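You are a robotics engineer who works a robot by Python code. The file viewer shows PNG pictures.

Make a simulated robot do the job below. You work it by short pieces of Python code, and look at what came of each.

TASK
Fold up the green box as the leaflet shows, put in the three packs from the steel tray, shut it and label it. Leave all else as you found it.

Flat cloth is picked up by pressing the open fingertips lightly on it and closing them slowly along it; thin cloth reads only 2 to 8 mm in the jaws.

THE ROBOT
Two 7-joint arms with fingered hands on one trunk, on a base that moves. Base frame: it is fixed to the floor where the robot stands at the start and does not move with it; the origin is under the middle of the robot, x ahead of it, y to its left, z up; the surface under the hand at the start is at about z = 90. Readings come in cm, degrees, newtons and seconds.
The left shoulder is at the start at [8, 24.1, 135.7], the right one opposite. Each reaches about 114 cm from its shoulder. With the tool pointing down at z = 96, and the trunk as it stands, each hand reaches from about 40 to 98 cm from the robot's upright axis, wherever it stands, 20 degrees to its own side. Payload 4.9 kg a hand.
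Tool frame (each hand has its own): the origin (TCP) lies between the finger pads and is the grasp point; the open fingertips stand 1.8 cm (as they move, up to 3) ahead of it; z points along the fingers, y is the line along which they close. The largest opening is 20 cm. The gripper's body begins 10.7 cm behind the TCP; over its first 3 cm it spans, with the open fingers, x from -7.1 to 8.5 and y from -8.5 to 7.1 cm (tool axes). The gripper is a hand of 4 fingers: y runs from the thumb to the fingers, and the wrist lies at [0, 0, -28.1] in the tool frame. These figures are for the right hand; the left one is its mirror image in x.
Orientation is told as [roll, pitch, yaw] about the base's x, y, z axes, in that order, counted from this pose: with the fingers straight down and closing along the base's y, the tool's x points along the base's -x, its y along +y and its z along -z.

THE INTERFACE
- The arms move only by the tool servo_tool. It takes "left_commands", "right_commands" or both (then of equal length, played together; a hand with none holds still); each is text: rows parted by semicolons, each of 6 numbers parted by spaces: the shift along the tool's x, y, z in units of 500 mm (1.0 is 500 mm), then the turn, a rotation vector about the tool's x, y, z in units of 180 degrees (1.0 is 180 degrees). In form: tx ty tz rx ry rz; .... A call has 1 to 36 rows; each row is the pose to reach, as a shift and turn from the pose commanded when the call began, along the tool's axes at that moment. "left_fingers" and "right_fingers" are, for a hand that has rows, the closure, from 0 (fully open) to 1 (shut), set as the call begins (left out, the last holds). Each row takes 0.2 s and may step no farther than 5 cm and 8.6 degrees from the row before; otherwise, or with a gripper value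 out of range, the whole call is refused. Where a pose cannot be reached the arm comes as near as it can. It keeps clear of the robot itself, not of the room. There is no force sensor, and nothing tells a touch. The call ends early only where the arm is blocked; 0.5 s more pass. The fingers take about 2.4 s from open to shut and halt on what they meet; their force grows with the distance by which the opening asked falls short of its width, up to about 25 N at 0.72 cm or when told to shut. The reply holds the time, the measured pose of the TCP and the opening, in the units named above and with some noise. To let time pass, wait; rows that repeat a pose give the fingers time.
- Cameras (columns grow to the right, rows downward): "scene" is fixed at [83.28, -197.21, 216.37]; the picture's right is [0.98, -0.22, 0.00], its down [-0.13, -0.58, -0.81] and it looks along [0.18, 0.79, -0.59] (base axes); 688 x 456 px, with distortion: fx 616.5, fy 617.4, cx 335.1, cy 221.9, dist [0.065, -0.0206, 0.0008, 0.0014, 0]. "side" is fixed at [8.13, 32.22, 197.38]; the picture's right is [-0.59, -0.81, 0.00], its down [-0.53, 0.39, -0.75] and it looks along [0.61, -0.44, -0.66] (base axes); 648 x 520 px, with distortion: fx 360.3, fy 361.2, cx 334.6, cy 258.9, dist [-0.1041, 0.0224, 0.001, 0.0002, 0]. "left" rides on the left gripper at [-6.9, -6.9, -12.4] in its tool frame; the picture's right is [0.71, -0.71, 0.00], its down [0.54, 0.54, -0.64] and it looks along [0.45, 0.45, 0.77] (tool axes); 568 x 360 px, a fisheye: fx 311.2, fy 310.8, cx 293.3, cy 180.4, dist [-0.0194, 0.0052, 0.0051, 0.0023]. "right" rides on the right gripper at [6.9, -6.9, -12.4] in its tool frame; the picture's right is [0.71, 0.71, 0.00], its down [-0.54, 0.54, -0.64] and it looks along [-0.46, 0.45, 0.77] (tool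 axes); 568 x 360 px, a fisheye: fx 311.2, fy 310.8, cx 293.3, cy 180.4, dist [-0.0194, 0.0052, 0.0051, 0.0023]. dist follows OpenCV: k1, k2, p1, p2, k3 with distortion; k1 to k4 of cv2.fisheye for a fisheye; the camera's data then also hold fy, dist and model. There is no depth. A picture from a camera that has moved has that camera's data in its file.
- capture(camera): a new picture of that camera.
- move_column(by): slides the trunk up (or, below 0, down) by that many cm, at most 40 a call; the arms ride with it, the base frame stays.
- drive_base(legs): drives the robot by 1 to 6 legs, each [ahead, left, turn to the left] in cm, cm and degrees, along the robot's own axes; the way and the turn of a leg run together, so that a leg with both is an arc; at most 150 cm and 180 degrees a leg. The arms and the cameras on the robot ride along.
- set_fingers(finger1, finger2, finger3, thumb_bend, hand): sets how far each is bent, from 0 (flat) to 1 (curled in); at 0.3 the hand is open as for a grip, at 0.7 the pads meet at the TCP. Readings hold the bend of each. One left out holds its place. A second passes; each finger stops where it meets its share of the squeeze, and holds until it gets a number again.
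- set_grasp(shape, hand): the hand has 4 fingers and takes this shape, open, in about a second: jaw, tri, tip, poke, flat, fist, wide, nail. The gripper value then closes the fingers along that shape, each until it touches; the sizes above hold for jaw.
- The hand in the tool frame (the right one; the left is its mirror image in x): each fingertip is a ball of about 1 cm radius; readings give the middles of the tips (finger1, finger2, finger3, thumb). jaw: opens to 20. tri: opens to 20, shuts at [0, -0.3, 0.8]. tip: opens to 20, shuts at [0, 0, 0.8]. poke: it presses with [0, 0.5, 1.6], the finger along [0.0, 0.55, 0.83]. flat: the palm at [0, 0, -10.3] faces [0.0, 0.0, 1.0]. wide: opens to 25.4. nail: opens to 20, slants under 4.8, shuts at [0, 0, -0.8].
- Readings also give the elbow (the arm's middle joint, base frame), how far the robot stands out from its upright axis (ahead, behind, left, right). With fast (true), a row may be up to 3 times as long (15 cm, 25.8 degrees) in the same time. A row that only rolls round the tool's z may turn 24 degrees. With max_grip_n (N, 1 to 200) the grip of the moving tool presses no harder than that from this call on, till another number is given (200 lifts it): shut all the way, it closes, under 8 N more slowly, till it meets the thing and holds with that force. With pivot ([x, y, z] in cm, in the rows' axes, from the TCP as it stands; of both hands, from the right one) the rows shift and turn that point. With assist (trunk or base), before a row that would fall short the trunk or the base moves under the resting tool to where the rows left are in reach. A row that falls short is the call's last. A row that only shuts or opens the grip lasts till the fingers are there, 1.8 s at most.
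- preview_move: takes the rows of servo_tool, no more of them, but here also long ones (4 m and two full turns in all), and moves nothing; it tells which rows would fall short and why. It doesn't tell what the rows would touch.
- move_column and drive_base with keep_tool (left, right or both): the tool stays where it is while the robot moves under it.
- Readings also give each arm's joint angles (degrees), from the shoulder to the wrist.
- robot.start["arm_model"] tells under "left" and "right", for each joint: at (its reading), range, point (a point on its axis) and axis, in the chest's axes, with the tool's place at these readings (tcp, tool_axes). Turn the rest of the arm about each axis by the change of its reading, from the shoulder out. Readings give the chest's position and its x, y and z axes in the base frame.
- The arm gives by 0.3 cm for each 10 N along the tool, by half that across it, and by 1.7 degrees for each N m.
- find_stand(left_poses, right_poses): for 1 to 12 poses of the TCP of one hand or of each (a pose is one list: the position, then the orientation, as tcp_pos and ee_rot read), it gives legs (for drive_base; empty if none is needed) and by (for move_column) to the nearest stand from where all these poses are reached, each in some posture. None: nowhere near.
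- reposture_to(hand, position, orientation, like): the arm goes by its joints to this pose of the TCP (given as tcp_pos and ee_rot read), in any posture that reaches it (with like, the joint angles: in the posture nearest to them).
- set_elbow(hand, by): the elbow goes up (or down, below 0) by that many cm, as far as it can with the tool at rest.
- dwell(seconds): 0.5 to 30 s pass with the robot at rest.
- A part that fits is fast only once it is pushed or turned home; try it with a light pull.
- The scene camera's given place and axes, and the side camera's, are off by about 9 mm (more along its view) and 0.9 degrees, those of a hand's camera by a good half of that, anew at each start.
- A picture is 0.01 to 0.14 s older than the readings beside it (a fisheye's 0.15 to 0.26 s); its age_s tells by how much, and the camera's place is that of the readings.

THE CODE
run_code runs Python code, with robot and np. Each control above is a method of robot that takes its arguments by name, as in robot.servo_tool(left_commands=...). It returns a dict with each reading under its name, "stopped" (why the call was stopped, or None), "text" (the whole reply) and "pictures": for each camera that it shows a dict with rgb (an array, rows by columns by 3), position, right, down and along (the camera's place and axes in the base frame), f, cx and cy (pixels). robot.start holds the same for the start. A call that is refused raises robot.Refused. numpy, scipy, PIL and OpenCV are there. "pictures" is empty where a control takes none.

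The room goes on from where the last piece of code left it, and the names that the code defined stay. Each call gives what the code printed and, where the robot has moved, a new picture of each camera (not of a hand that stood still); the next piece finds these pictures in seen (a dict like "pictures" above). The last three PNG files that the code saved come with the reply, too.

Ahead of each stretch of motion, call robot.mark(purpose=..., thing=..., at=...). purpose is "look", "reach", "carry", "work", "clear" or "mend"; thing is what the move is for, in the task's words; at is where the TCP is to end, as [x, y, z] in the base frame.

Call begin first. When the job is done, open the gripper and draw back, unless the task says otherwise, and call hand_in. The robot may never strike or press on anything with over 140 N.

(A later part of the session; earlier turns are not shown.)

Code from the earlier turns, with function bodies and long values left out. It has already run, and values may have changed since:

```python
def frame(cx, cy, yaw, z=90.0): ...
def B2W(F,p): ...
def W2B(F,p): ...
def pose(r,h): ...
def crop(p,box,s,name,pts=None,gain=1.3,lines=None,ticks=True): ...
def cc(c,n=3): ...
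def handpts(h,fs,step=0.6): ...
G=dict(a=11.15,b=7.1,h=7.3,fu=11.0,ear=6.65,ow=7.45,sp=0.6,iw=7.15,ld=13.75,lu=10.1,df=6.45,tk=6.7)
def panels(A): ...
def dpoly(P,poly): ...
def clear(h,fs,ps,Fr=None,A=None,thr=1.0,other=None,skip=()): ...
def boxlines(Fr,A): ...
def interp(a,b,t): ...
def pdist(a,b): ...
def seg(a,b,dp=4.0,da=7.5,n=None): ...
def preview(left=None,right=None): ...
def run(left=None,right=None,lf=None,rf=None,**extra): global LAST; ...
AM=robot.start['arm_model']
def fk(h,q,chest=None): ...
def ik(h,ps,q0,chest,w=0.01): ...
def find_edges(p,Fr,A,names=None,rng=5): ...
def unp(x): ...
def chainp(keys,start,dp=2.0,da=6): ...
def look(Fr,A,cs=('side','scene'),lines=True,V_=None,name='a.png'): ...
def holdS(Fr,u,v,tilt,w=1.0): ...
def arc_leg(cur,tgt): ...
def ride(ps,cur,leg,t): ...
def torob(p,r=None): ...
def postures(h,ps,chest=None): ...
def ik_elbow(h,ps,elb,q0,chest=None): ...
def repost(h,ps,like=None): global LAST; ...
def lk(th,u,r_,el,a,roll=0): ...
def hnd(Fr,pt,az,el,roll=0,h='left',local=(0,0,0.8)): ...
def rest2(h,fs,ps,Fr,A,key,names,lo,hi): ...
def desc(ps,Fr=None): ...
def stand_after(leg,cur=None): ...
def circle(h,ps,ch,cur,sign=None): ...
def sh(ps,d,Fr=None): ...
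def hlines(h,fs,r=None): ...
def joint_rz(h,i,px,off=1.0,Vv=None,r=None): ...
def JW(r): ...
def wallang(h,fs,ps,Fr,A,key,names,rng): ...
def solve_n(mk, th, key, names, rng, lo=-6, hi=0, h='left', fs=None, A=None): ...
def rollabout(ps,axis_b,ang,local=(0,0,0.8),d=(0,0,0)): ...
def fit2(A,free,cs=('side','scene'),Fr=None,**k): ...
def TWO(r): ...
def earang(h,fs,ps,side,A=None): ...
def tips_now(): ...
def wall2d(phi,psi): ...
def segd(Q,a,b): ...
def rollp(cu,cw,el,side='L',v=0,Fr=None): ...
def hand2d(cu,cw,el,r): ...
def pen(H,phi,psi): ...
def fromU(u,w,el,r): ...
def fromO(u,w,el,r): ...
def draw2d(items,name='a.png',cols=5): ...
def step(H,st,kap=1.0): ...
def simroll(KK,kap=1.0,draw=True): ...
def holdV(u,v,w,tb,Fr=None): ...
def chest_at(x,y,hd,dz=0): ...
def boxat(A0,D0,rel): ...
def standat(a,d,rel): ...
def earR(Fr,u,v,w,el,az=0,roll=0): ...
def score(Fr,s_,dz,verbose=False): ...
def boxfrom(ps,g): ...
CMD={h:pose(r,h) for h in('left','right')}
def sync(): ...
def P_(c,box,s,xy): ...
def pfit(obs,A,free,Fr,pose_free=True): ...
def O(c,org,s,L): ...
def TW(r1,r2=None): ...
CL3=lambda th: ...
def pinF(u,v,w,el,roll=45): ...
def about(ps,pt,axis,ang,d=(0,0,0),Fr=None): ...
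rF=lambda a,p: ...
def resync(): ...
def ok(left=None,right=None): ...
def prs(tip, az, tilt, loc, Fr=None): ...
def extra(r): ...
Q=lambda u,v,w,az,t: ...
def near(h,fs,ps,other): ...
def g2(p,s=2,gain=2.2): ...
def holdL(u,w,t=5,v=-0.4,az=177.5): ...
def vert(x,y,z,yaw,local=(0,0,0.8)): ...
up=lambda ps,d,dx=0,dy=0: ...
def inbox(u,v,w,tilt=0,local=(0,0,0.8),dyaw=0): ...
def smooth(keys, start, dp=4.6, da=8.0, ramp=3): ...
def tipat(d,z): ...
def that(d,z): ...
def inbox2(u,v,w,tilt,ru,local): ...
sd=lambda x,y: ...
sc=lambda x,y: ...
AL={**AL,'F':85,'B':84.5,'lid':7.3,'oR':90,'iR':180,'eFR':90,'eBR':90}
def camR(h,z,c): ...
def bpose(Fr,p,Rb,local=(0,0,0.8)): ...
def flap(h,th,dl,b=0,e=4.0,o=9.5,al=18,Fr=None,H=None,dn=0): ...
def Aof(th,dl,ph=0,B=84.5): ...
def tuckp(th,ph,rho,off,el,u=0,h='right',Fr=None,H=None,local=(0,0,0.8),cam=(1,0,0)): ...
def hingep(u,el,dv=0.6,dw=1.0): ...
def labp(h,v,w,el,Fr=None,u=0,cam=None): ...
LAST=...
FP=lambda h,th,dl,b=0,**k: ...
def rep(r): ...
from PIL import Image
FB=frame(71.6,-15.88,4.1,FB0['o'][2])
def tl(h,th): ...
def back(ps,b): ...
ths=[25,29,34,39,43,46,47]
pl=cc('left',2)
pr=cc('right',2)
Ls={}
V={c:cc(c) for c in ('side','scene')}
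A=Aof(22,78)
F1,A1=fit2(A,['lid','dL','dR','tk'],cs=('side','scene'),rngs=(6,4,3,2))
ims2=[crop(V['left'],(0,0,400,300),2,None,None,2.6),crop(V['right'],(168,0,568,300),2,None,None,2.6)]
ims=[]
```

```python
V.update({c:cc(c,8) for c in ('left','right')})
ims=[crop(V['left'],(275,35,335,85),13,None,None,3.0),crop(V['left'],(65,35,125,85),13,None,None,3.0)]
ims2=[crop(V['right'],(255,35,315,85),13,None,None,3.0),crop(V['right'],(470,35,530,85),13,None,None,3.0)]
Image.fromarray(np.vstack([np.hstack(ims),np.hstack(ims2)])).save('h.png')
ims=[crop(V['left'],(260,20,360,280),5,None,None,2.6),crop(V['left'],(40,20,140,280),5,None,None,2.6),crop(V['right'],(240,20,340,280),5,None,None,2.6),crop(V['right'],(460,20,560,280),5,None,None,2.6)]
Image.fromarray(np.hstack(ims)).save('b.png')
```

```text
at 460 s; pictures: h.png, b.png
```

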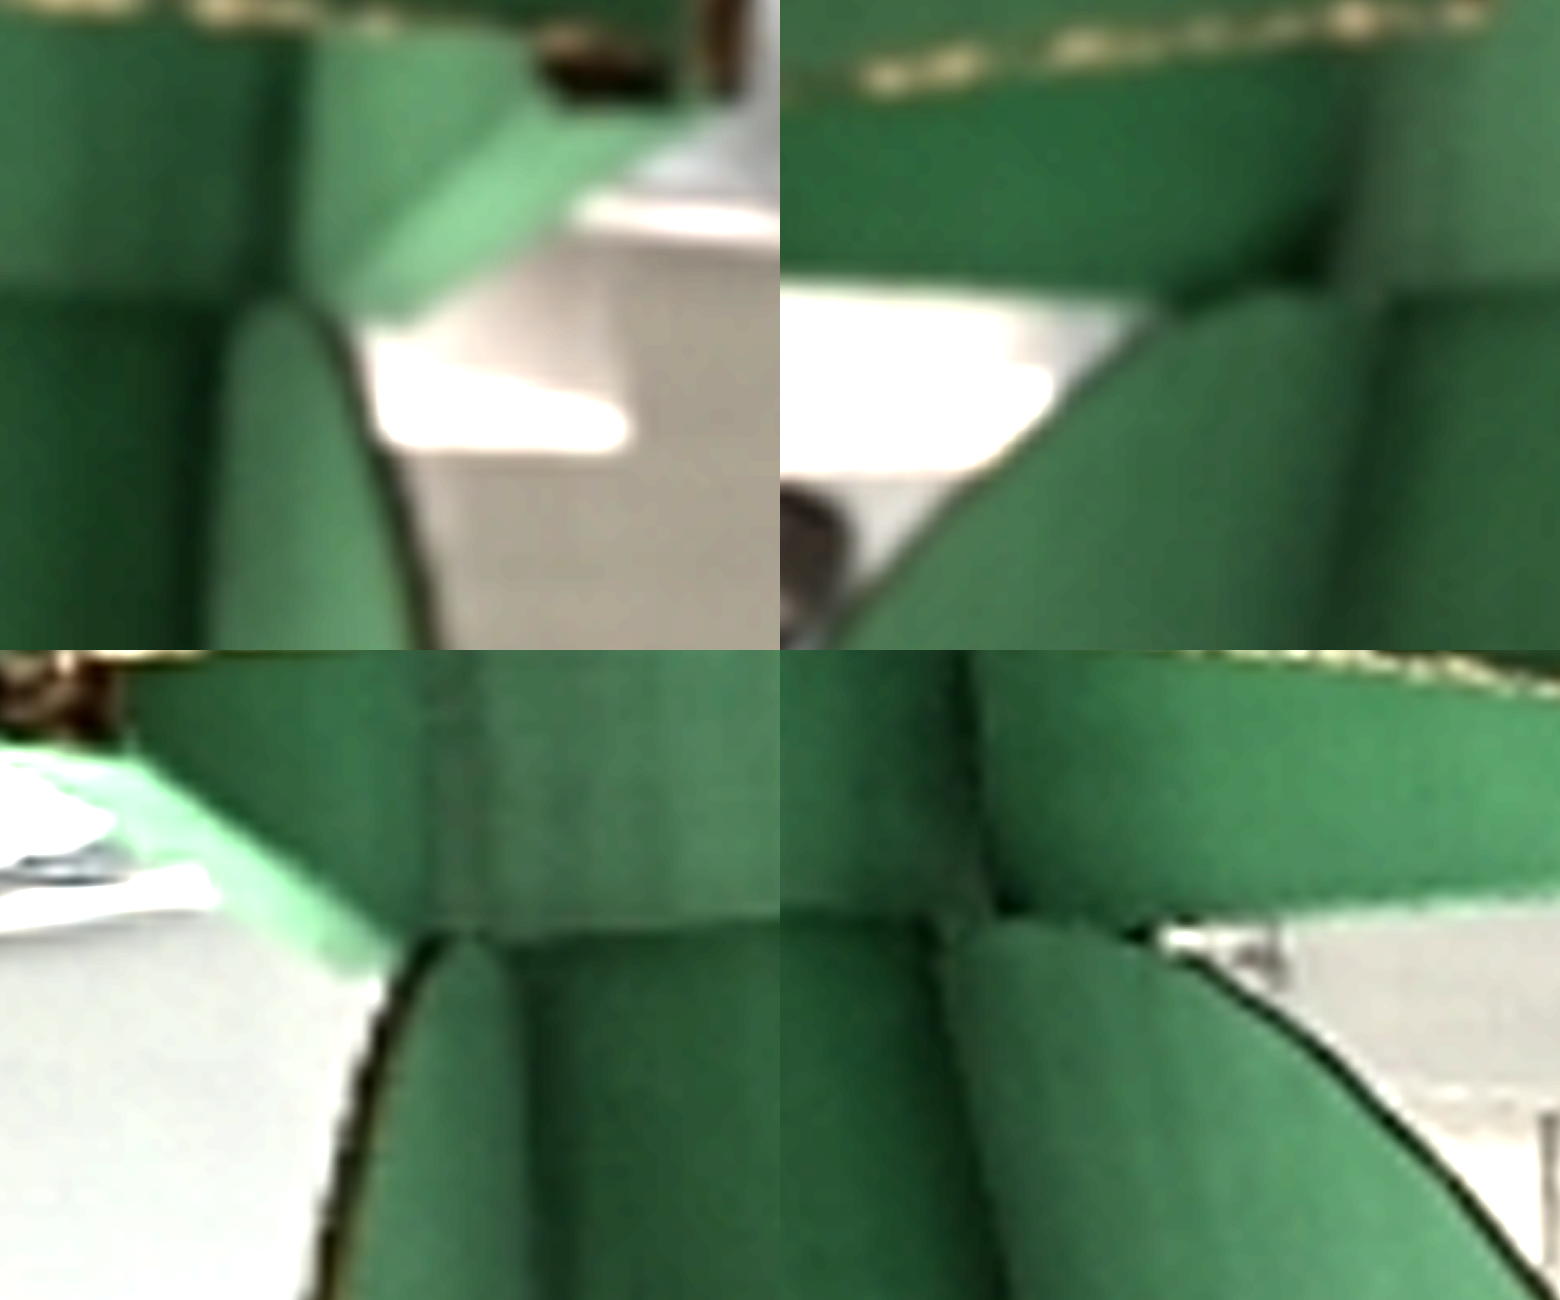

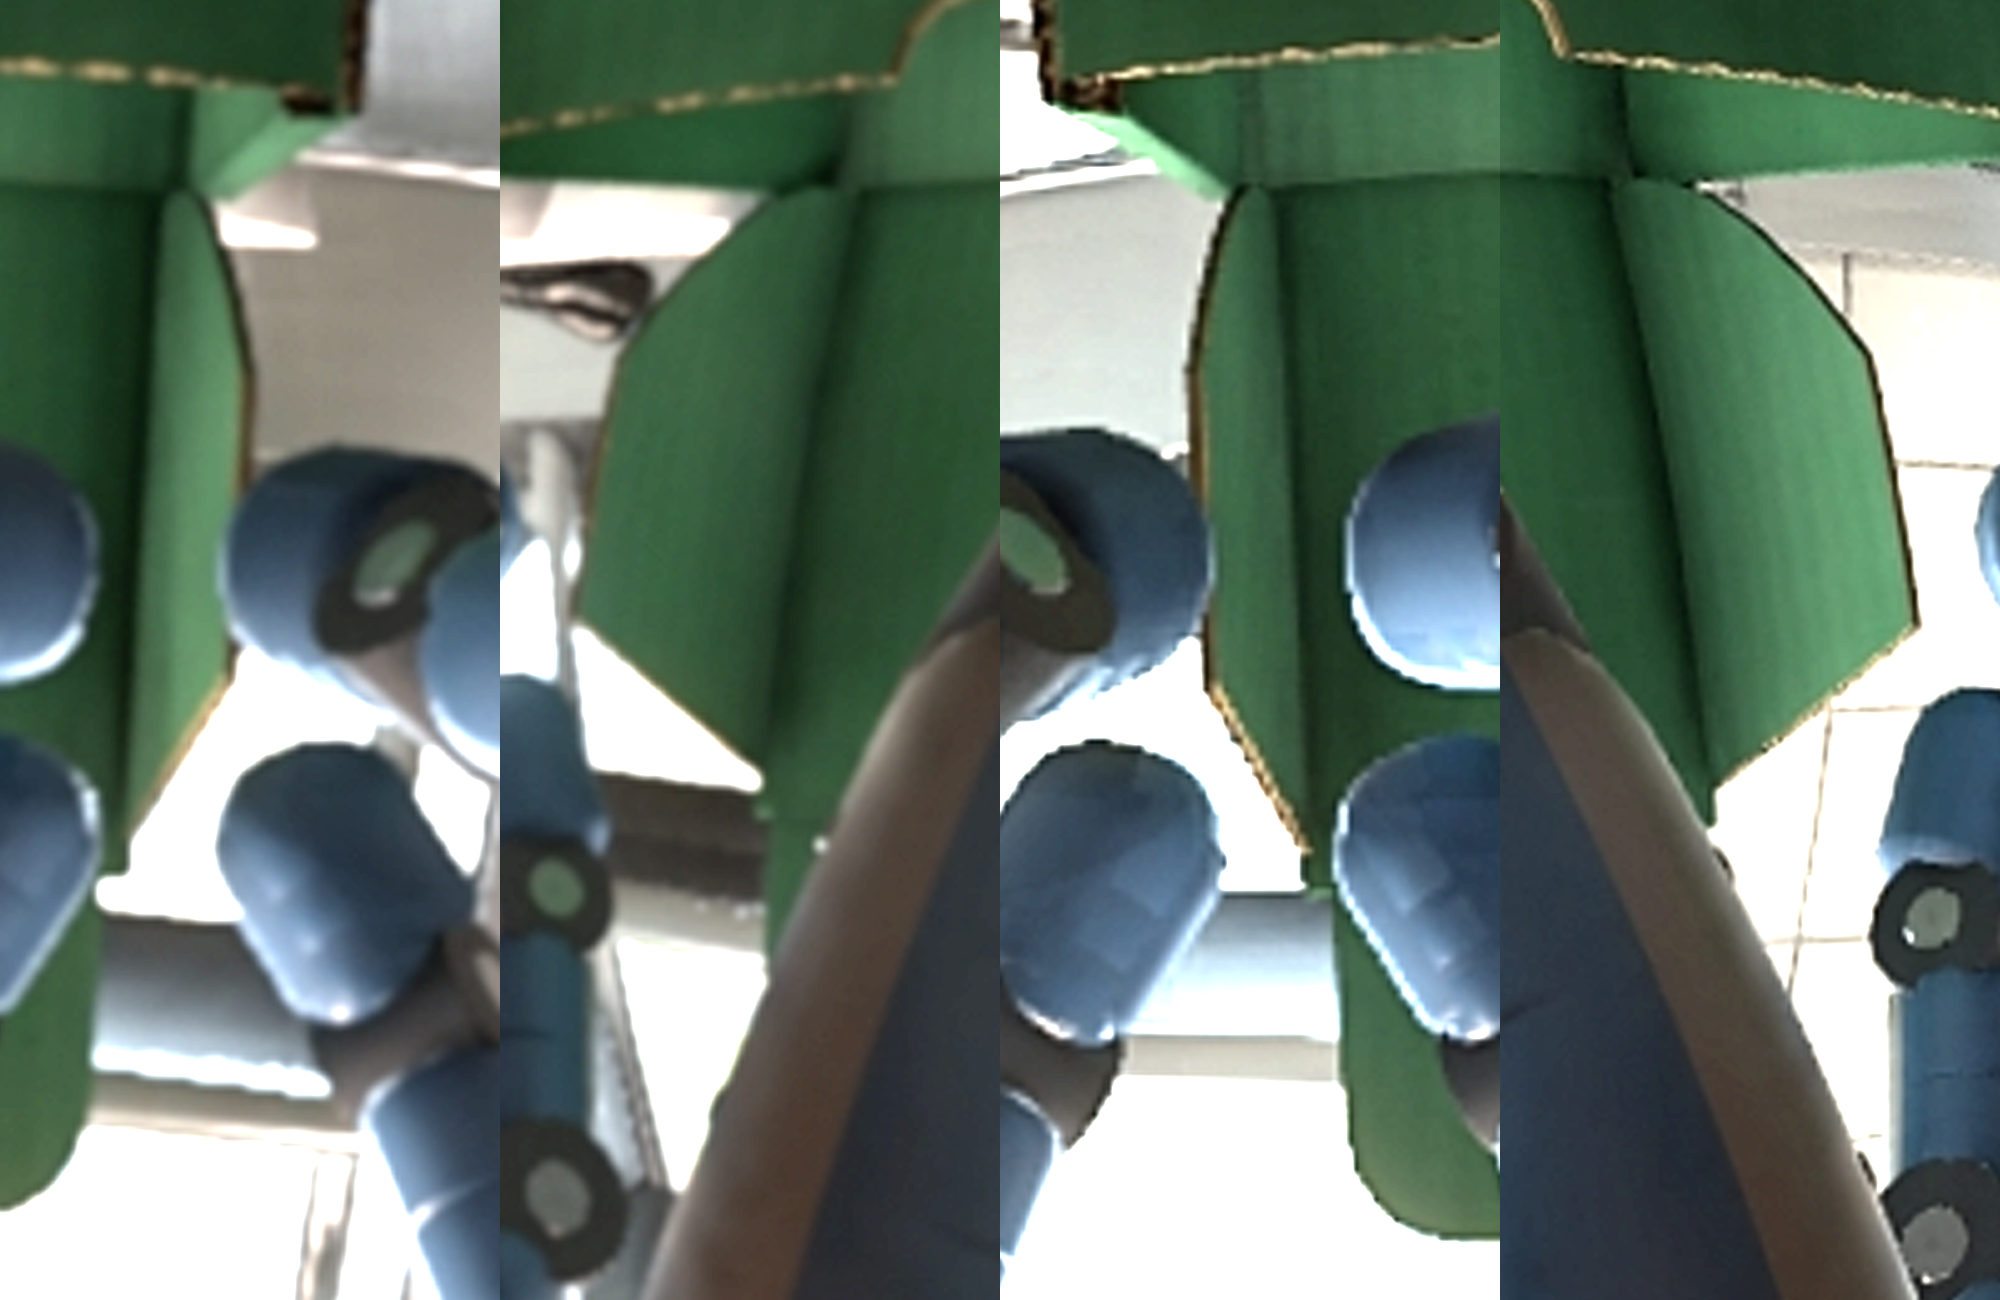

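```python
obs=O('left',(260,20),5,[((248,375),('dL',3)),((232,675),('dL',5)),((125,872),('lid',3))])+O('left',(40,20),5,[((120,352),('dR',3)),((78,620),('dR',5)),((257,815),('lid',2))])
obs+=O('right',(240,20),5,[((193,372),('dR',3)),((208,682),('dR',5)),((303,885),('lid',2)),((45,100),('F',2))])+O('right',(460,20),5,[((368,352),('dL',3)),((417,625),('dL',5)),((212,823),('lid',3))])
obs+=O('left',(260,20),5,[((355,112),('F',3))])+O('left',(0,0),2,[((22,102),('F',2))])
obs+=O('side',(290,265),8,[((548,115),('lid',2)),((632,245),('dR',5)),((180,355),('lid',3)),((105,488),('B',3))])+O('scene',(150,145),8,[((578,750),('base',2)),((565,600),('B',2)),((240,215),('dL',5)),((293,490),('dR',5))])
F2,A2=pfit(obs,Aof(21,80,2),['F','B','lid','dL','dR'],FB)
print(W2B(FB,F2['o']),F2['yaw'],'theta',A2['B']+A2['lid']-90)
for tk in (0,4):
    A3={**A2,'tk':tk}
    ims=[crop(V['left'],(150,160,330,300),3,None,None,2.6,boxlines(F2,A3)),crop(V['right'],(240,160,420,300),3,None,None,2.6,boxlines(F2,A3)),crop(V['scene'],(165,140,225,200),7,None,None,2,boxlines(F2,A3)),crop(V['side'],(305,260,375,320),7,None,None,2,boxlines(F2,A3))]
    Image.fromarray(np.hstack([i[:420] for i in ims])).save('t%d.png'%tk)
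print([j['range'] for j in robot.start['arm_model']['left']['joints']] if 'joints' in robot.start['arm_model']['left'] else robot.start['arm_model']['left'].keys())
```

```text
[ 71.83 -15.67   4.72] {'F': np.float64(86.3), 'B': np.float64(85.7), 'lid': np.float64(27.2), 'dL': np.float64(79.3), 'dR': np.float64(83.7)}
[[0.11, -0.09], [0.12, 0.19], [-0.04, 0.22], [-0.0, -0.09], [-0.24, 0.02], [-0.08, -0.08], [0.02, -0.04], [-0.0, 0.19], [0.09, 0.24], [0.14, 0.26], [-0.19, -0.1], [-0.03, 0.06], [-0.1, 0.06], [-0.27, 0.14], [-0.28, 0.39], [-0.14, -0.09], [-0.1, 0.08], [-0.19, -0.07], [-0.28, -0.08], [-0.02, -0.25], [0.12, 0.0], [-0.35, 0.12], [-0.13, 0.06]]
[-0.19  0.24  0.  ] 4.722308260608762 theta 22.817039620643726
dict_keys(['at', 'range', 'point', 'axis', 'slides', 'tcp', 'tool_axes'])
at 460 s; pictures: t0.png, t4.png
```

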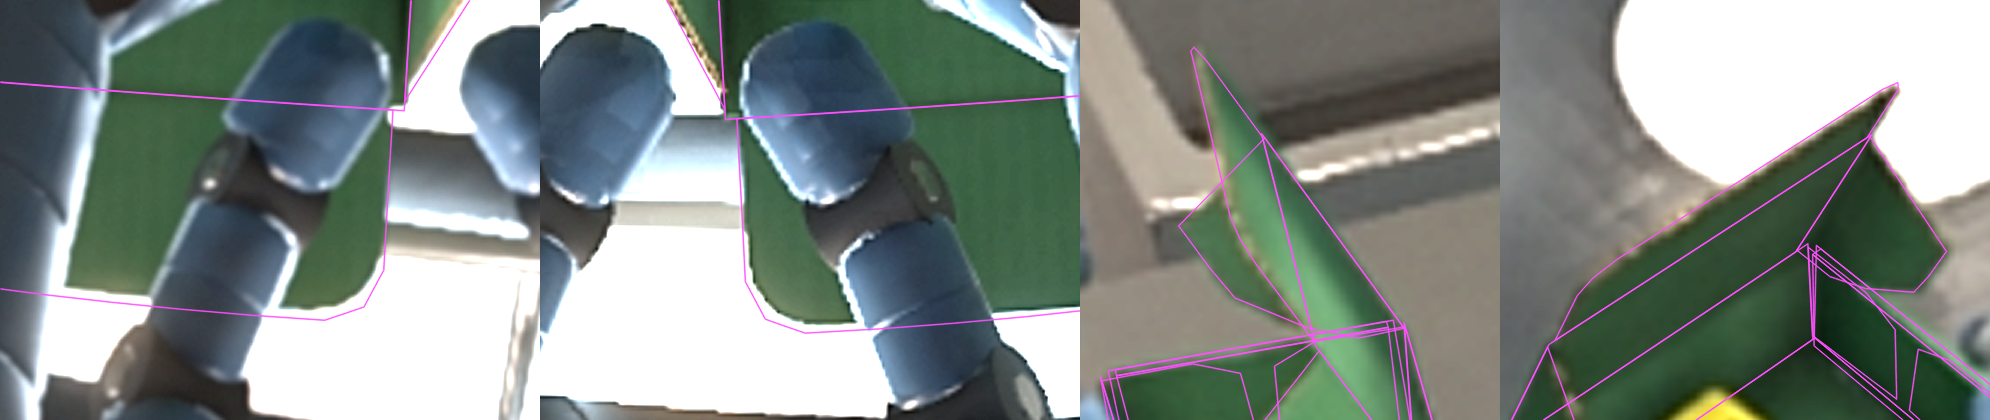

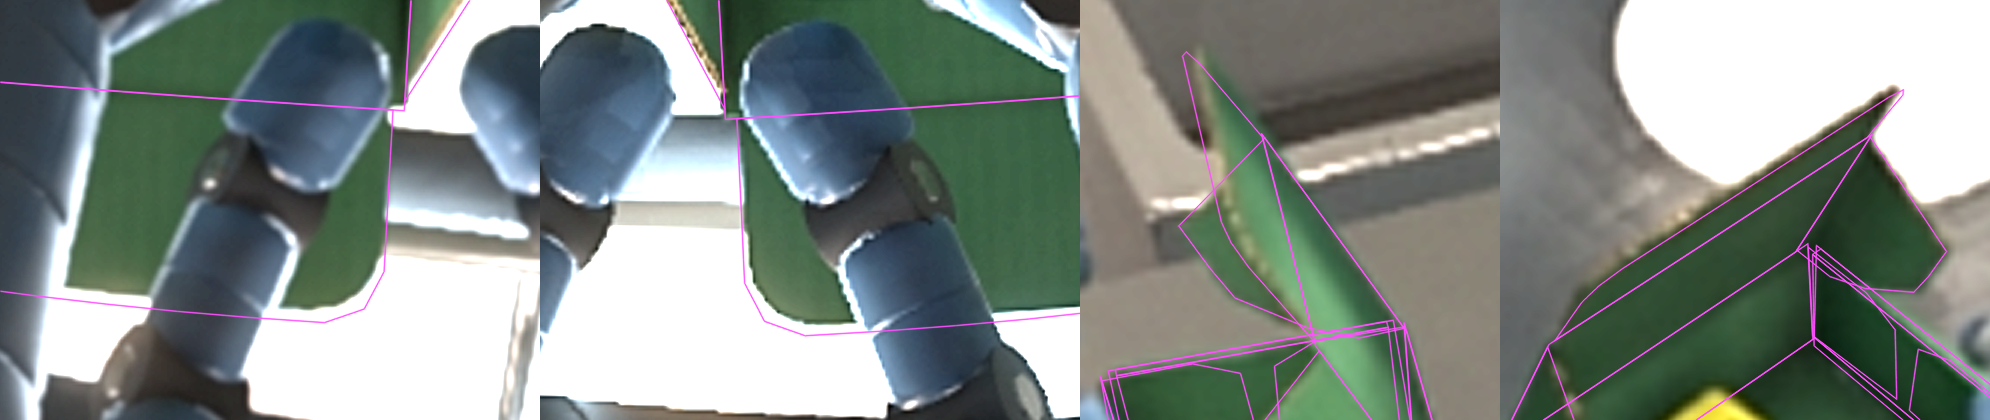

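```python
FB=frame(71.80,-15.70,4.6,FB['o'][2]); HG=np.array([0,7.67,7.28]); AL['B']=85.5; AL['F']=86
def Aof(th,dl,ph=0,B=85.5): return {**AL,'B':B,'lid':th+90-B,'dL':dl,'dR':dl,'tk':ph}
print(np.array(AM['left']['range']).tolist()); print(np.array(AM['right']['range']).tolist())
print({k:LAST[k] for k in LAST if 'chest' in k or 'base' in k})
CH=chest_at(2.02,-20.49,3.6,-0.6)
qL=LAST['left_joint angles']; qR=LAST['right_joint angles']
print(fk('left',qL,CH)[0],pose(LAST,'left')[0])
def fence(u,el,lean,dv=1.8,w=6.6,cam=(-1,0,0)):
    e,l=np.radians([el,lean]); z=np.array([np.cos(e)*np.cos(l),-np.sin(l),-np.sin(e)*np.cos(l)])
    return bpose(FB,[u,HG[1]+dv,w],camR('left',z,cam))
def pathik(h,keys,start,q0):
    q=np.array(q0,float); worst=0; Q=[]
    for p in chainp(keys,start,4,8):
        q,e=ik(h,p,q,CH); worst=max(worst,e); Q.append(q)
    return np.round(q),round(worst,2),np.round(np.min(np.minimum(np.array(Q)-np.array(AM[h]['range'])[:,0],np.array(AM[h]['range'])[:,1]-np.array(Q)),0))
for el in(45,60,75):
  for lean in(0,10,20):
    P=fence(-2,el,lean,dv=2.2)
    print(el,lean,round(pdist(CMD['left'],P)[1]),pathik('left',[P],CMD['left'],qL),{k:v for k,v in clear('left',[JW(1.0)]*4,P,FB,Aof(21,80),thr=2).items() if k in('B','lid','counter')})
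```

```text
[[-107.0, 107.0], [-66.0, 124.0], [-147.0, 147.0], [2.0, 147.0], [-164.0, 164.0], [-115.0, 115.0], [-172.0, 172.0]]
[[-107.0, 107.0], [-66.0, 124.0], [-147.0, 147.0], [2.0, 147.0], [-164.0, 164.0], [-115.0, 115.0], [-172.0, 172.0]]
{'chest position': [2.52, -20.57, 134.46], 'chest axes': [[0.9982, 0.0606, -0.0042], [-0.0606, 0.9982, 0.0001], [0.0042, 0.0002, 1.0]]}
[ 60.92  -6.84 105.46] [ 61.47  -6.93 104.63]
45 0 96 (array([  30.,   93., -120.,   74.,  -25.,   43.,   52.]), np.float64(0.01), array([ 66.,  17.,  15.,   6., 139.,  21.,  94.])) {'B': (-1.13, 'f0m'), 'lid': (-1.07, 'body')}
45 10 99 (array([  23.,   93., -125.,   60.,  -15.,   59.,   55.]), np.float64(0.01), array([ 65.,  17.,  18.,   6., 149.,  21.,  94.])) {'B': (-1.06, 'f0m'), 'lid': (-1.14, 'f0p')}
45 20 104 (array([  14.,   89., -131.,   41.,   -8.,   78.,   59.]), np.float64(0.03), array([ 63.,  16.,  16.,   6., 156.,  21.,  93.])) {'B': (-0.62, 'f0m'), 'lid': (-0.65, 'f0m')}
60 0 100 (array([  16.,  109., -143.,   75.,   -8.,   39.,   51.]), np.float64(0.01), array([ 69.,   9.,   4.,   6., 156.,  20.,  95.])) {'B': (-0.99, 'f0m'), 'lid': (-1.19, 'f0p')}
60 10 104 (array([  12.,  104., -145.,   62.,   -5.,   56.,   54.]), np.float64(0.01), array([ 67.,   8.,   2.,   6., 158.,  21.,  95.])) {'B': (-0.65, 'f0m'), 'lid': (-0.71, 'f0m')}
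60 20 109 (array([   6.,   97., -147.,   43.,   -3.,   76.,   58.]), np.float64(0.02), array([ 66.,   8.,   0.,   6., 153.,  21.,  94.])) {'B': (-0.21, 'f0d'), 'lid': (-0.31, 'f0m')}
75 0 105 (array([  20.,   99., -118.,   74.,  119.,  -56.,  -92.]), np.float64(0.57), array([71.,  1.,  0.,  6., 45., 19., 80.])) {'B': (-0.57, 'f0d'), 'lid': (-0.97, 'f0p')}
75 10 110 (array([   5.,  106., -146.,   60.,  -19.,   60.,   66.]), np.float64(0.34), array([ 69.,   0.,   0.,   6., 138.,  20.,  87.])) {'B': (-0.21, 'f0d'), 'lid': (-0.39, 'f0m')}
75 20 115 (array([   1.,   98., -147.,   40.,  -15.,   79.,   64.]), np.float64(0.09), array([ 68.,   0.,   0.,   6., 136.,  20.,  94.])) {'B': (0.08, 'f0d'), 'lid': (0.04, 'f0m')}
at 460 s; pictures: none, as the robot has not moved
```

```python
G['tk']=6.5
def chk(h,rows,fs,A,thr=1.0,other=None,skip=()):
    out=[]
    for i,p in enumerate(rows):
        c=clear(h,fs,p,FB,A,thr=thr,skip=skip,other=(other[0],other[1],other[2][min(i,len(other[2])-1)]) if other else None)
        if c: out.append((i,c))
    return out
def contact(h,fs,ps,A,keys=('B','lid')):
    P,Rr,Lb=handpts(h,fs,0.2); B=W2B(FB,ps[0]+P@ps[1].T); pl=panels(A); out={}
    for k in keys:
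        d=dpoly(B,pl[k])-Rr-0.08; i=np.argmin(d); out[k]=(round(float(d[i]),2),str(Lb[i]),np.round(B[i],1).tolist())
    return out
for el,lean,w,dv in[(55,14,7.0,2.4),(55,14,7.6,2.0),(60,15,7.4,2.0),(65,15,7.4,2.0),(60,18,7.4,2.0)]:
    P=fence(-1,el,lean,dv,w)
    print(el,lean,w,dv,contact('left',[JW(1.0)]*4,P,Aof(22,80)),contact('left',[JW(1.0)]*4,P,Aof(42,80),('lid',)))
def groove(th,ph,el,u=0,push=0,sp=1.77,Lt=6.5):
    dev=np.radians(el-(90-th-ph)); hs=sp/2; nd=np.sqrt(1-(hs-0.08)**2)
    if sp*np.cos(dev)>1.0 and dev<np.radians(40):
        rho,off=Lt+nd*np.cos(dev),nd*np.sin(dev)
    else:
        Lo=1.08-sp*np.cos(dev)
        if Lo<1.08:
            rho=Lt+np.sqrt(max(0,1-max(0,Lo-0.08)**2))-hs*np.sin(dev); off=1.08-hs*np.cos(dev)
            rho=max(rho,Lt-0.45)
        else: rho=Lt-0.45-(dev-np.pi/2)*1.0; off=1.08+hs*abs(np.cos(dev))
    P=tuckp(th,ph,rho,off,el,u); return (P[0]+push*P[1][:,2],P[1])
SA=[(22.5,0,80),(26,4,79),(30,12,76),(35,22,72),(39,35,66),(41,48,60),(42,60,55),(42,73,51),(42,86,48),(42,99,45),(42,112,42)]
for s in SA:
    P=groove(*s); print(s,round(s[2]-(90-s[0]-s[1])),np.round(W2B(FB,P[0]+0.8*P[1][:,2]),2),contact('right',[JW(1.25)]*4,P,Aof(s[0],85,s[1]),('tk',)))
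```

```text
55 14 7.0 2.4 {'B': (-0.2, 'f0m', [-3.8, 8.2, 8.0]), 'lid': (-0.33, 'f0m', [-3.8, 8.2, 8.0])} {'lid': (-0.22, 'f0m', [-3.8, 8.2, 8.0])}
55 14 7.6 2.0 {'B': (-0.09, 'f0d', [-2.5, 8.4, 7.9]), 'lid': (-0.48, 'f0m', [-3.8, 7.8, 8.6])} {'lid': (-0.11, 'f0m', [-3.8, 7.8, 8.6])}
60 15 7.4 2.0 {'B': (-0.11, 'f0d', [-2.5, 8.5, 7.9]), 'lid': (-0.4, 'f0m', [-3.7, 7.9, 8.7])} {'lid': (-0.11, 'f0d', [-2.5, 8.5, 7.9])}
65 15 7.4 2.0 {'B': (-0.03, 'f0d', [-2.4, 8.6, 7.9]), 'lid': (-0.28, 'f0m', [-3.7, 8.0, 8.8])} {'lid': (-0.03, 'f0d', [-2.4, 8.6, 7.9])}
60 18 7.4 2.0 {'B': (-0.04, 'f0d', [-2.4, 8.6, 7.8]), 'lid': (-0.27, 'f0m', [-3.7, 8.0, 8.8])} {'lid': (-0.04, 'f0d', [-2.4, 8.6, 7.8])}
(22.5, 0, 80) 12 [-0.   -0.18 26.57] {'tk': (-0.17, 'f0d', [0.9, -1.1, 26.4])}
(26, 4, 79) 19 [ 0.   -1.72 25.85] {'tk': (-0.18, 'f1d', [-0.9, -2.6, 25.7])}
(30, 12, 76) 28 [-0.   -3.7  24.59] {'tk': (-0.2, 'f1d', [-0.9, -4.6, 24.4])}
(35, 22, 72) 39 [-0.   -5.85 22.65] {'tk': (-0.22, 'f0d', [0.9, -6.7, 22.4])}
(39, 35, 66) 50 [-0.   -7.4  20.34] {'tk': (-0.3, 'f1d', [-0.9, -8.2, 20.0])}
(41, 48, 60) 59 [ 0.   -8.08 18.4 ] {'tk': (-0.28, 'f0d', [0.9, -8.8, 18.0])}
(42, 60, 55) 67 [ 0.   -8.17 16.84] {'tk': (-0.25, 'f1d', [-0.9, -8.9, 16.3])}
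(42, 73, 51) 76 [-0.   -7.75 15.55] {'tk': (-0.2, 'f1d', [-0.9, -8.4, 15.0])}
(42, 86, 48) 86 [-0.   -6.96 14.55] {'tk': (-0.1, 'f1d', [-0.9, -7.6, 14.0])}
(42, 99, 45) 96 [-0.   -6.18 13.62] {'tk': (-0.02, 'f2d', [-0.9, -5.6, 14.2])}
(42, 112, 42) 106 [ 0.   -5.25 12.89] {'tk': (-0.02, 'f2d', [-0.9, -4.7, 13.5])}
at 460 s; pictures: none, as the robot has not moved
```

```python
A=Aof(22.5,80)
PF=fence(0.8,58,16,2.15,7.4)
print(contact('left',[JW(1.0)]*4,PF,A),contact('left',[JW(1.0)]*4,PF,Aof(42,80)))
def tipsB(P): return W2B(FB,P[0]+0.8*P[1][:,2])
def at(p,R): return (B2W(FB,p)-0.8*R[:,2],R)
RL=lambda f: interp(CMD['left'],PF,f)[1]
hovL=up(PF,1.2); hovL=(hovL[0]+FB['R']@np.array([-0.3,1.4,0]),hovL[1])
kL=[at([-17,-7,17],RL(0.22)),at([-21,2,19],RL(0.52)),at([-15,13,17],RL(0.85)),at([-4,13.5,12],RL(1.0)),hovL]
rowsL=smooth(kL,CMD['left'])
hovR=groove(22.5,0,80,push=-1.6)
RR=lambda f: interp(CMD['right'],hovR,f)[1]
kR=[at([8,-10,20],RR(0.3)),at([4,-7.5,28],RR(0.7)),at([0.6,-2.2,30],RR(0.95)),hovR]
rowsR=smooth(kR,CMD['right'])
print(len(rowsL),len(rowsR),pdist(CMD['right'],hovR))
print(chk('left',rowsL,[JW(1.5)]*4,A,1.5,other=('right',[JW(1.5)]*4,rowsR)))
print(chk('right',rowsR,[JW(1.5)]*4,A,1.5))
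print(pathik('left',kL,CMD['left'],qL),pathik('right',kR,CMD['right'],qR))
print(preview(left=rowsL,right=rowsR))
```

```text
{'B': (0.01, 'f0d', [-0.9, 8.5, 8.0]), 'lid': (-0.26, 'f0m', [-1.9, 8.1, 8.6])} {'B': (0.01, 'f0d', [-0.9, 8.5, 8.0]), 'lid': (0.01, 'f0d', [-0.9, 8.5, 8.0])}
19 16 (np.float64(19.722332681363046), np.float64(109.44424854669028))
[(18, {'lid': (1.19, 'f0m')})]
[(15, {'tk': (1.15, 'f1d')})]
(array([  10.,   97., -134.,   46.,  -14.,   71.,   62.]), np.float64(0.01), array([ 49.,   2.,  13.,   1., 150.,  23.,  94.])) (array([ 24., 108., -92.,  98.,  98., -83., -62.]), np.float64(0.01), array([ 61.,  15.,  31.,   0.,  66.,  13., 110.]))
left hand would fall short: row 3 (row 3: joint 4 at its end (1 is at the shoulder); short by 0.9 cm and 2.0 degrees; another posture of the arm reaches the last pose; with assist the robot looks for a place from which the rows are in reach)
right hand would fall short: row 5 (row 5: joint 4 at its end (1 is at the shoulder); short by 1.6 cm and 8.0 degrees; another posture of the arm reaches the last pose; with assist the robot looks for a place from which the rows are in reach)
left fingertips at the last pose, as now bent (base frame): [[81.1, -14.1, 98.7], [81.8, -16.8, 100.3], [84.9, -16.6, 99.2], [84.2, -13.8, 97.7]]
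right fingertips at the last pose, as now bent (base frame): [[69.9, -17.5, 118.2], [69.7, -14.2, 118.2], [72.8, -14.1, 118.8], [73.1, -17.2, 118.8]]
at 460 s; pictures: scene, side
```

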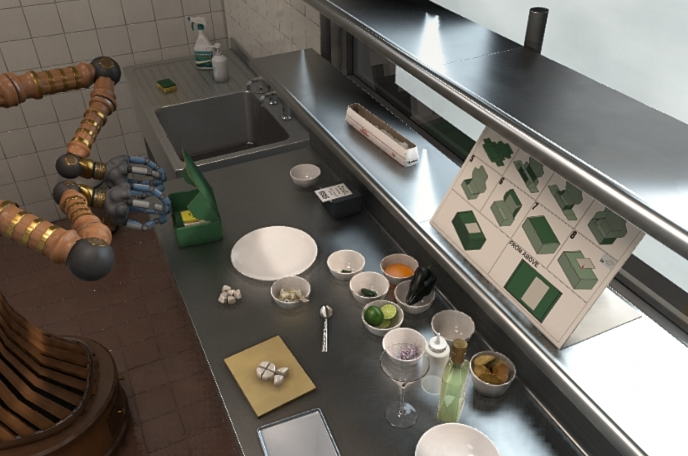

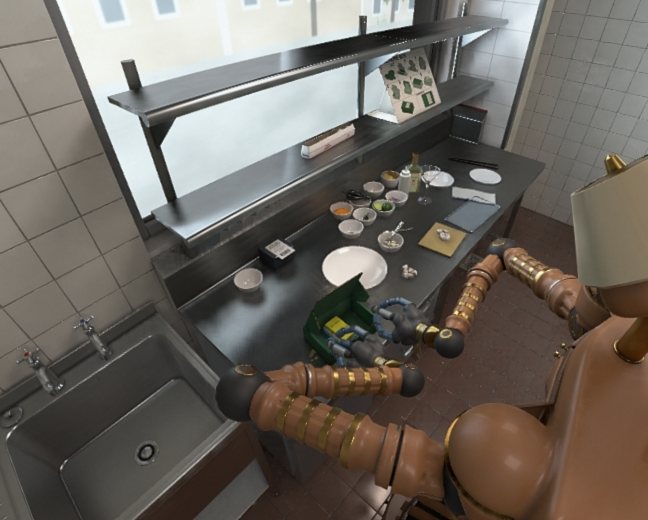

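```python
def Rz_(h,z,cam): return FB['R']@camR(h,z,cam)
kL=[at([-14.5,-7.5,15.5],Rz_('left',[0.1,0.75,-0.65],[-0.3,-0.6,-0.7])),at([-20,1,17],Rz_('left',[0.25,0.35,-0.9],[-0.7,-0.6,-0.4])),at([-15,13,16],RL(0.85)),at([-4,13.5,12],RL(1.0)),hovL]
rowsL=smooth(kL,CMD['left'])
kR=[at([9,-8.5,17],Rz_('right',[0,0.74,-0.67],[0.35,-0.6,-0.7])),at([6,-7.5,25],Rz_('right',[0,0.42,-0.9],[0.75,-0.6,-0.3])),at([1.5,-3.5,29.5],RR(0.93)),hovR]
rowsR=smooth(kR,CMD['right'])
print(len(rowsL),len(rowsR))
print(chk('left',rowsL,[JW(1.5)]*4,A,1.5,other=('right',[JW(1.5)]*4,rowsR)))
print(chk('right',rowsR,[JW(1.5)]*4,A,1.5))
print(pathik('left',kL,CMD['left'],qL),pathik('right',kR,CMD['right'],qR))
print(preview(left=rowsL,right=rowsR))
# the later fold, too
foldR=[groove(*s) for s in SA]
print(preview(left=kL+[PF]*(len(foldR)),right=kR+[hovR]+foldR))
```

```text
21 17
[(20, {'lid': (1.19, 'f0m')})]
[(16, {'tk': (1.15, 'f1d')})]
(array([  16.,   84.,  -99.,   46.,  128.,  -80., -105.]), np.float64(0.04), array([55.,  0., 22.,  3., 35., 17., 63.])) (array([ 24.,  99., -84.,  98.,  91., -92., -62.]), np.float64(0.01), array([ 66.,  24.,  31.,   4.,  73.,  12., 110.]))
every row is in reach
left fingertips at the last pose, as now bent (base frame): [[81.1, -14.1, 98.7], [81.8, -16.8, 100.3], [84.9, -16.6, 99.2], [84.2, -13.8, 97.7]]
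right fingertips at the last pose, as now bent (base frame): [[69.9, -17.5, 118.2], [69.7, -14.2, 118.2], [72.8, -14.1, 118.8], [73.1, -17.2, 118.8]]
every row is in reach
left fingertips at the last pose, as now bent (base frame): [[79.7, -14.5, 97.5], [80.5, -17.2, 99.1], [83.5, -17.0, 98.0], [82.8, -14.2, 96.4]]
right fingertips at the last pose, as now bent (base frame): [[65.7, -17.8, 102.0], [65.4, -14.6, 102.0], [67.5, -14.5, 104.4], [67.8, -17.7, 104.4]]
at 460 s; pictures: scene, side
```

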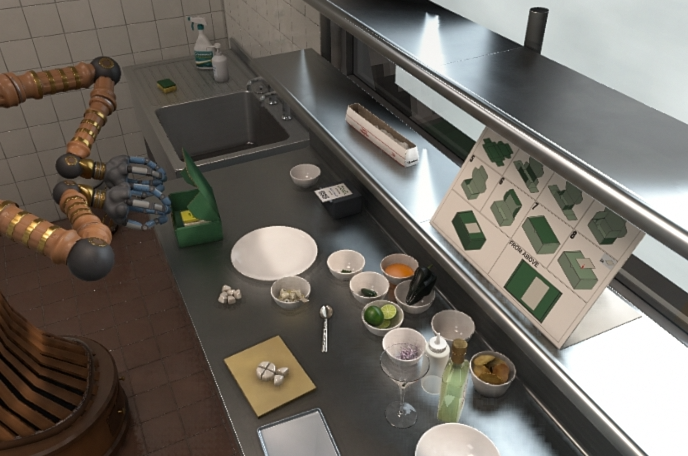

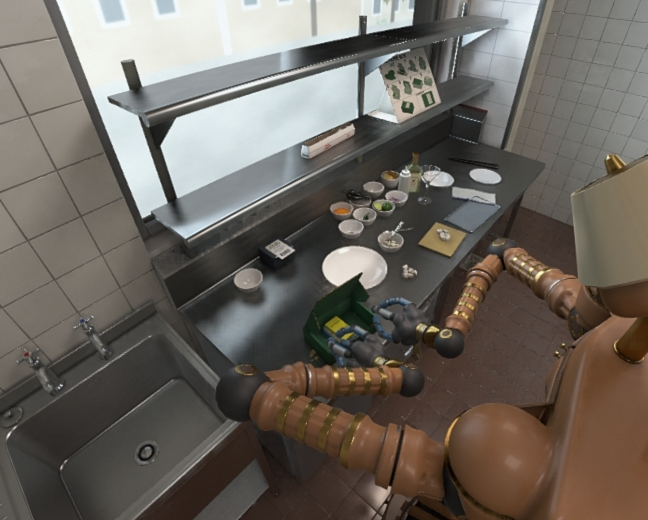

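```python
robot.mark(purpose='reach',thing='tuck flap and back wall of the green box',at=hovR[0].tolist())
if ok(left=rowsL,right=rowsR):
    r=run(left=rowsL,right=rowsR,lf=1.0,rf=0.975); rep(r); print(extra(r))
V={c:cc(c) for c in ('side','scene','left','right')}
look(FB,A,name='a.png')
ims=[crop(V[c],(130,0,450,360),2.5,None,None,1.8,boxlines(FB,A)) for c in ('left','right')]
Image.fromarray(np.hstack(ims)).save('h.png')
```

```text
left err [-0.18  0.25 -0.17] 0.1 pos [ 83.03 -14.62  99.38] j [17.0, 74.0, -74.1, 50.0, 102.9, -89.2, -98.4]
right err [ 0.1  -0.02  0.  ] 0.1 pos [ 71.3  -15.77 119.24] j [24.2, 102.0, -85.1, 98.8, 92.8, -90.2, -60.9]
left [[-1.05, 0.0, 0.86], [0.07, 0.88, 0.9], [1.0, 0.06, 0.94], [0.01, -0.83, 0.76]] 0.0 [[-0.4, 10.2, 8.3], [0.9, 10.6, 8.9], [0.9, 11.8, 8.5], [-0.3, 11.5, 8.0]]
right [[1.34, 0.05, 0.82], [-0.04, 1.36, 0.94], [-1.37, 0.03, 0.91], [0.01, -1.26, 0.92]] 0.43 [[0.9, -1.3, 28.0], [-1.0, -1.3, 27.9], [-1.0, 0.6, 28.2], [0.9, 0.5, 28.2]]
[]
at 468 s; pictures: scene, right, left, side, a.png, h.png
```

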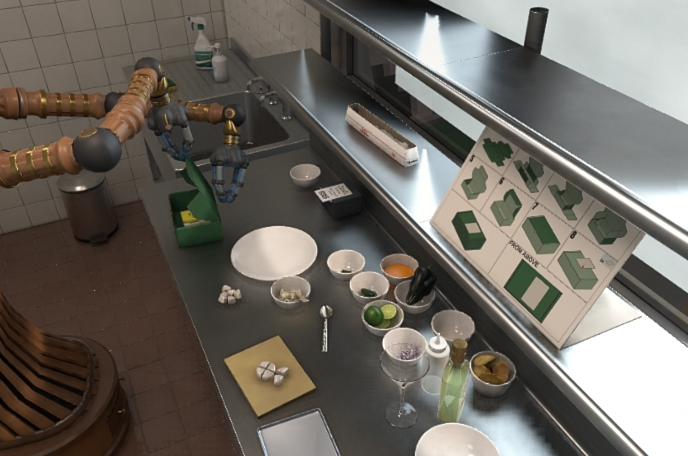

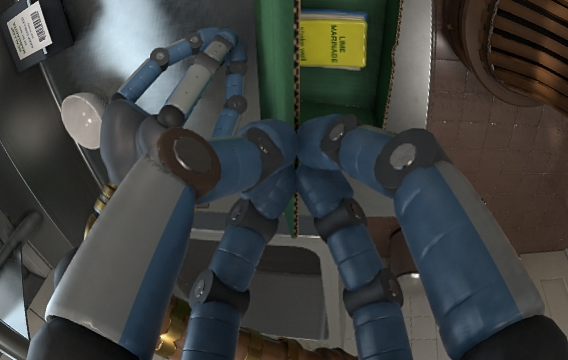

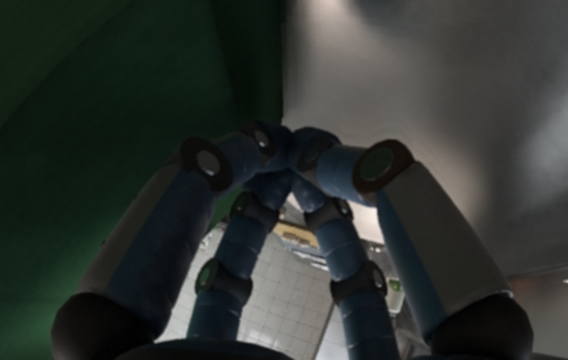

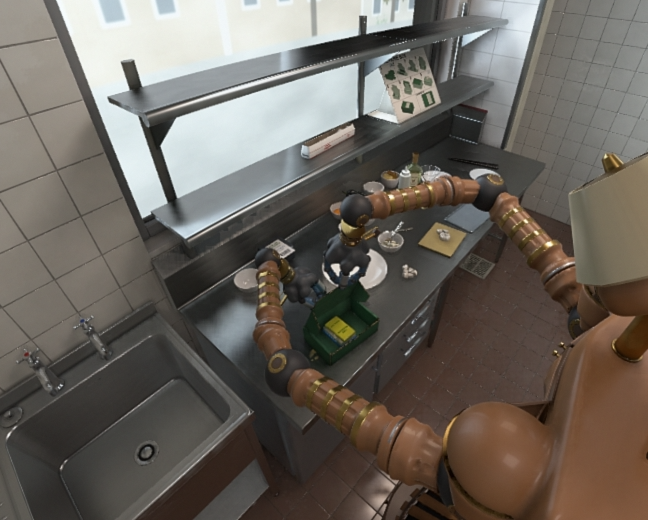

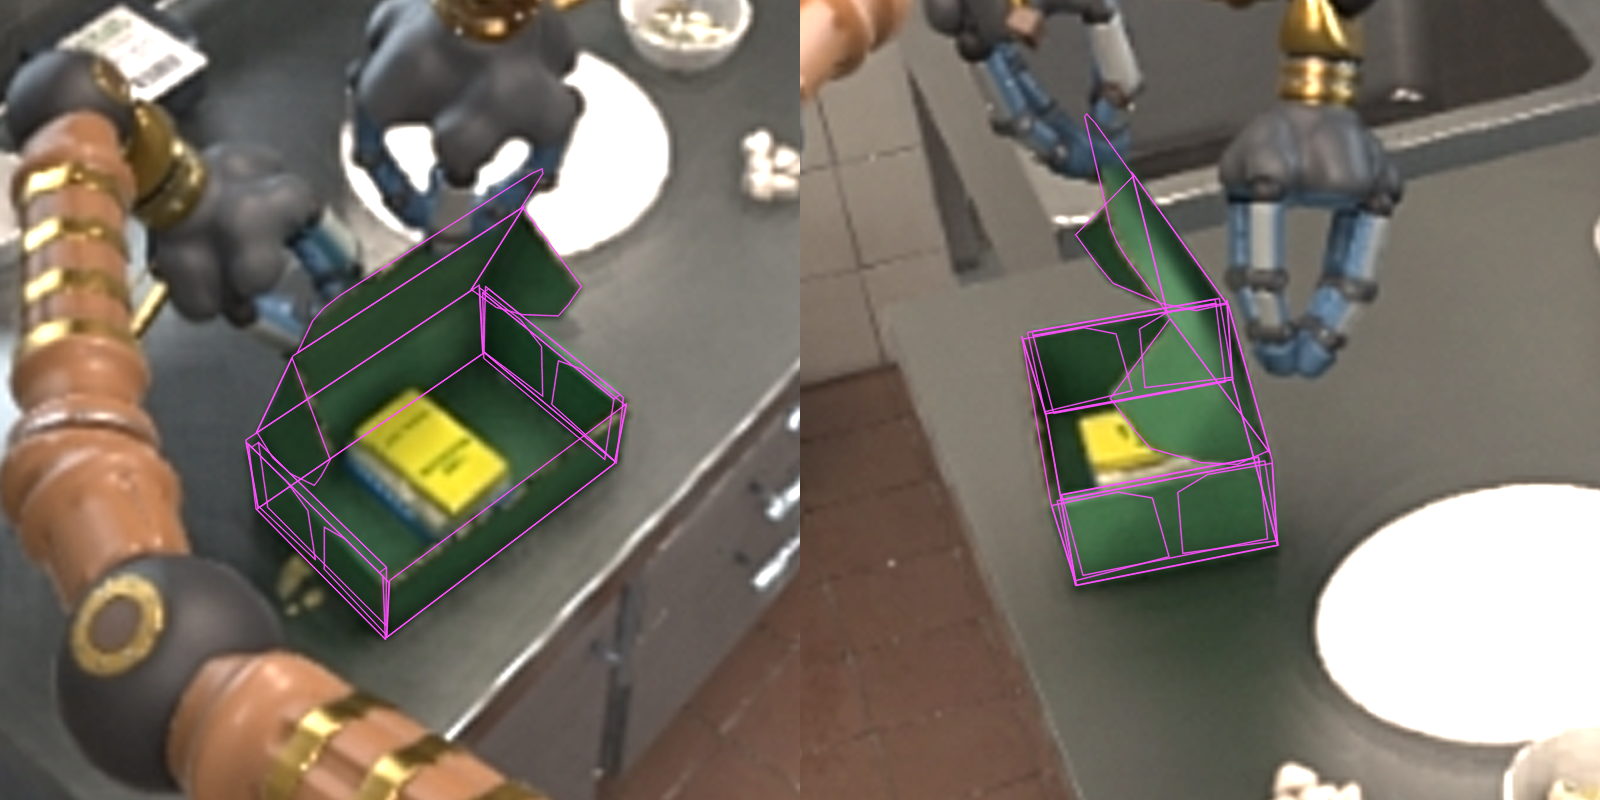

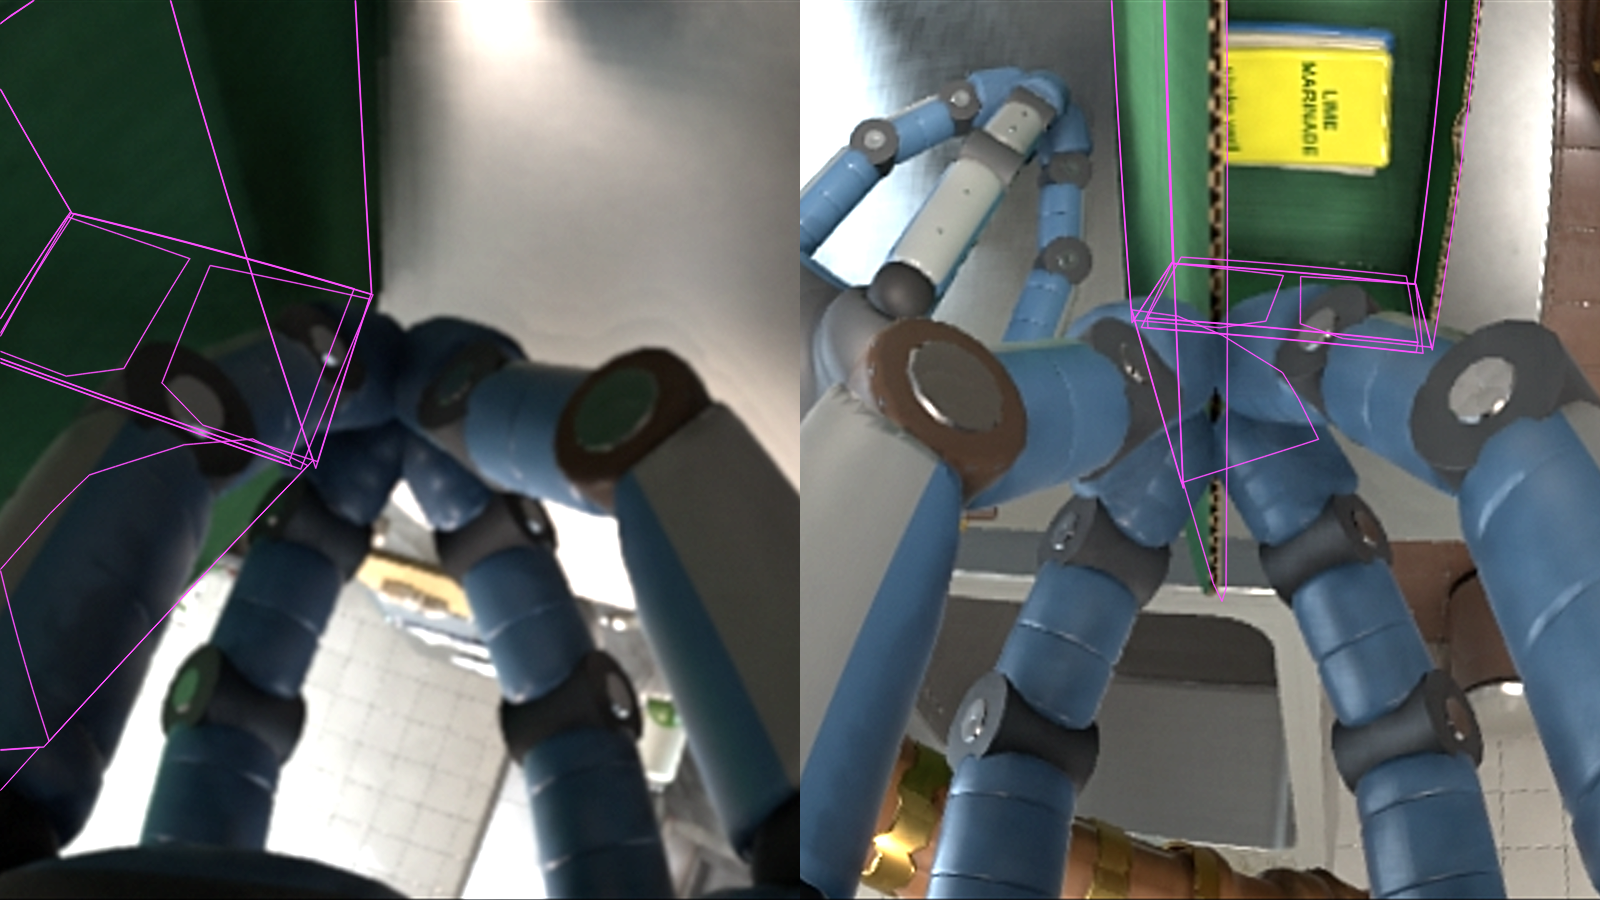

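```python
def gv(s,push=0): return groove(*s,push=push,sp=1.62)
def mids(a,b,n): return [tuple(np.array(a,float)+(np.array(b,float)-a)*(i+1)/n) for i in range(n)]
rowsR=[gv(SA[0],-1.2),gv(SA[0],-0.6),gv(SA[0],-0.15),gv((23.3,0,80),0.05)]+[gv(s,0.1) for s in mids(SA[0],SA[1],2)[1:]+mids(SA[1],SA[2],2)+mids(SA[2],SA[3],2)+mids(SA[3],SA[4],3)]
rowsL=[CMD['left']]*4+seg(CMD['left'],PF,n=7)
robot.mark(purpose='work',thing='tuck flap of the green box lid',at=rowsR[-1][0].tolist())
if ok(left=rowsL,right=rowsR):
    r=run(left=rowsL,right=rowsR,rf=0.99); rep(r); print(extra(r))
V={c:cc(c) for c in ('side','scene','left','right')}
A=Aof(39,85,35)
look(FB,A,name='a.png')
ims=[crop(V[c],(130,0,450,360),2.5,None,None,1.8,boxlines(FB,A)) for c in ('left','right')]
Image.fromarray(np.hstack(ims)).save('h.png')
```

```text
left err [0.12 0.1  0.22] 0.3 pos [ 81.96 -15.19  98.57] j [18.5, 72.5, -74.5, 53.7, 102.0, -88.0, -96.6]
right err [-0.07  0.11  0.27] 0.7 pos [ 64.03 -16.21 111.61] j [28.0, 99.9, -92.4, 122.8, 72.5, -84.0, -38.8]
left [[-0.97, 0.05, 0.84], [0.07, 0.88, 0.9], [1.02, 0.06, 0.89], [0.01, -0.83, 0.76]] 0.0 [[0.2, 9.1, 7.5], [1.3, 9.5, 8.0], [1.4, 10.7, 7.7], [0.2, 10.4, 7.2]]
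right [[0.99, 0.09, 0.86], [0.08, 0.98, 1.0], [-0.91, 0.18, 0.87], [0.02, -0.6, 0.83]] 0.02 [[0.5, -8.1, 20.2], [-0.8, -8.1, 20.1], [-0.9, -7.0, 20.7], [0.3, -7.1, 20.7]]
[]
at 470 s; pictures: scene, right, left, side, a.png, h.png
```

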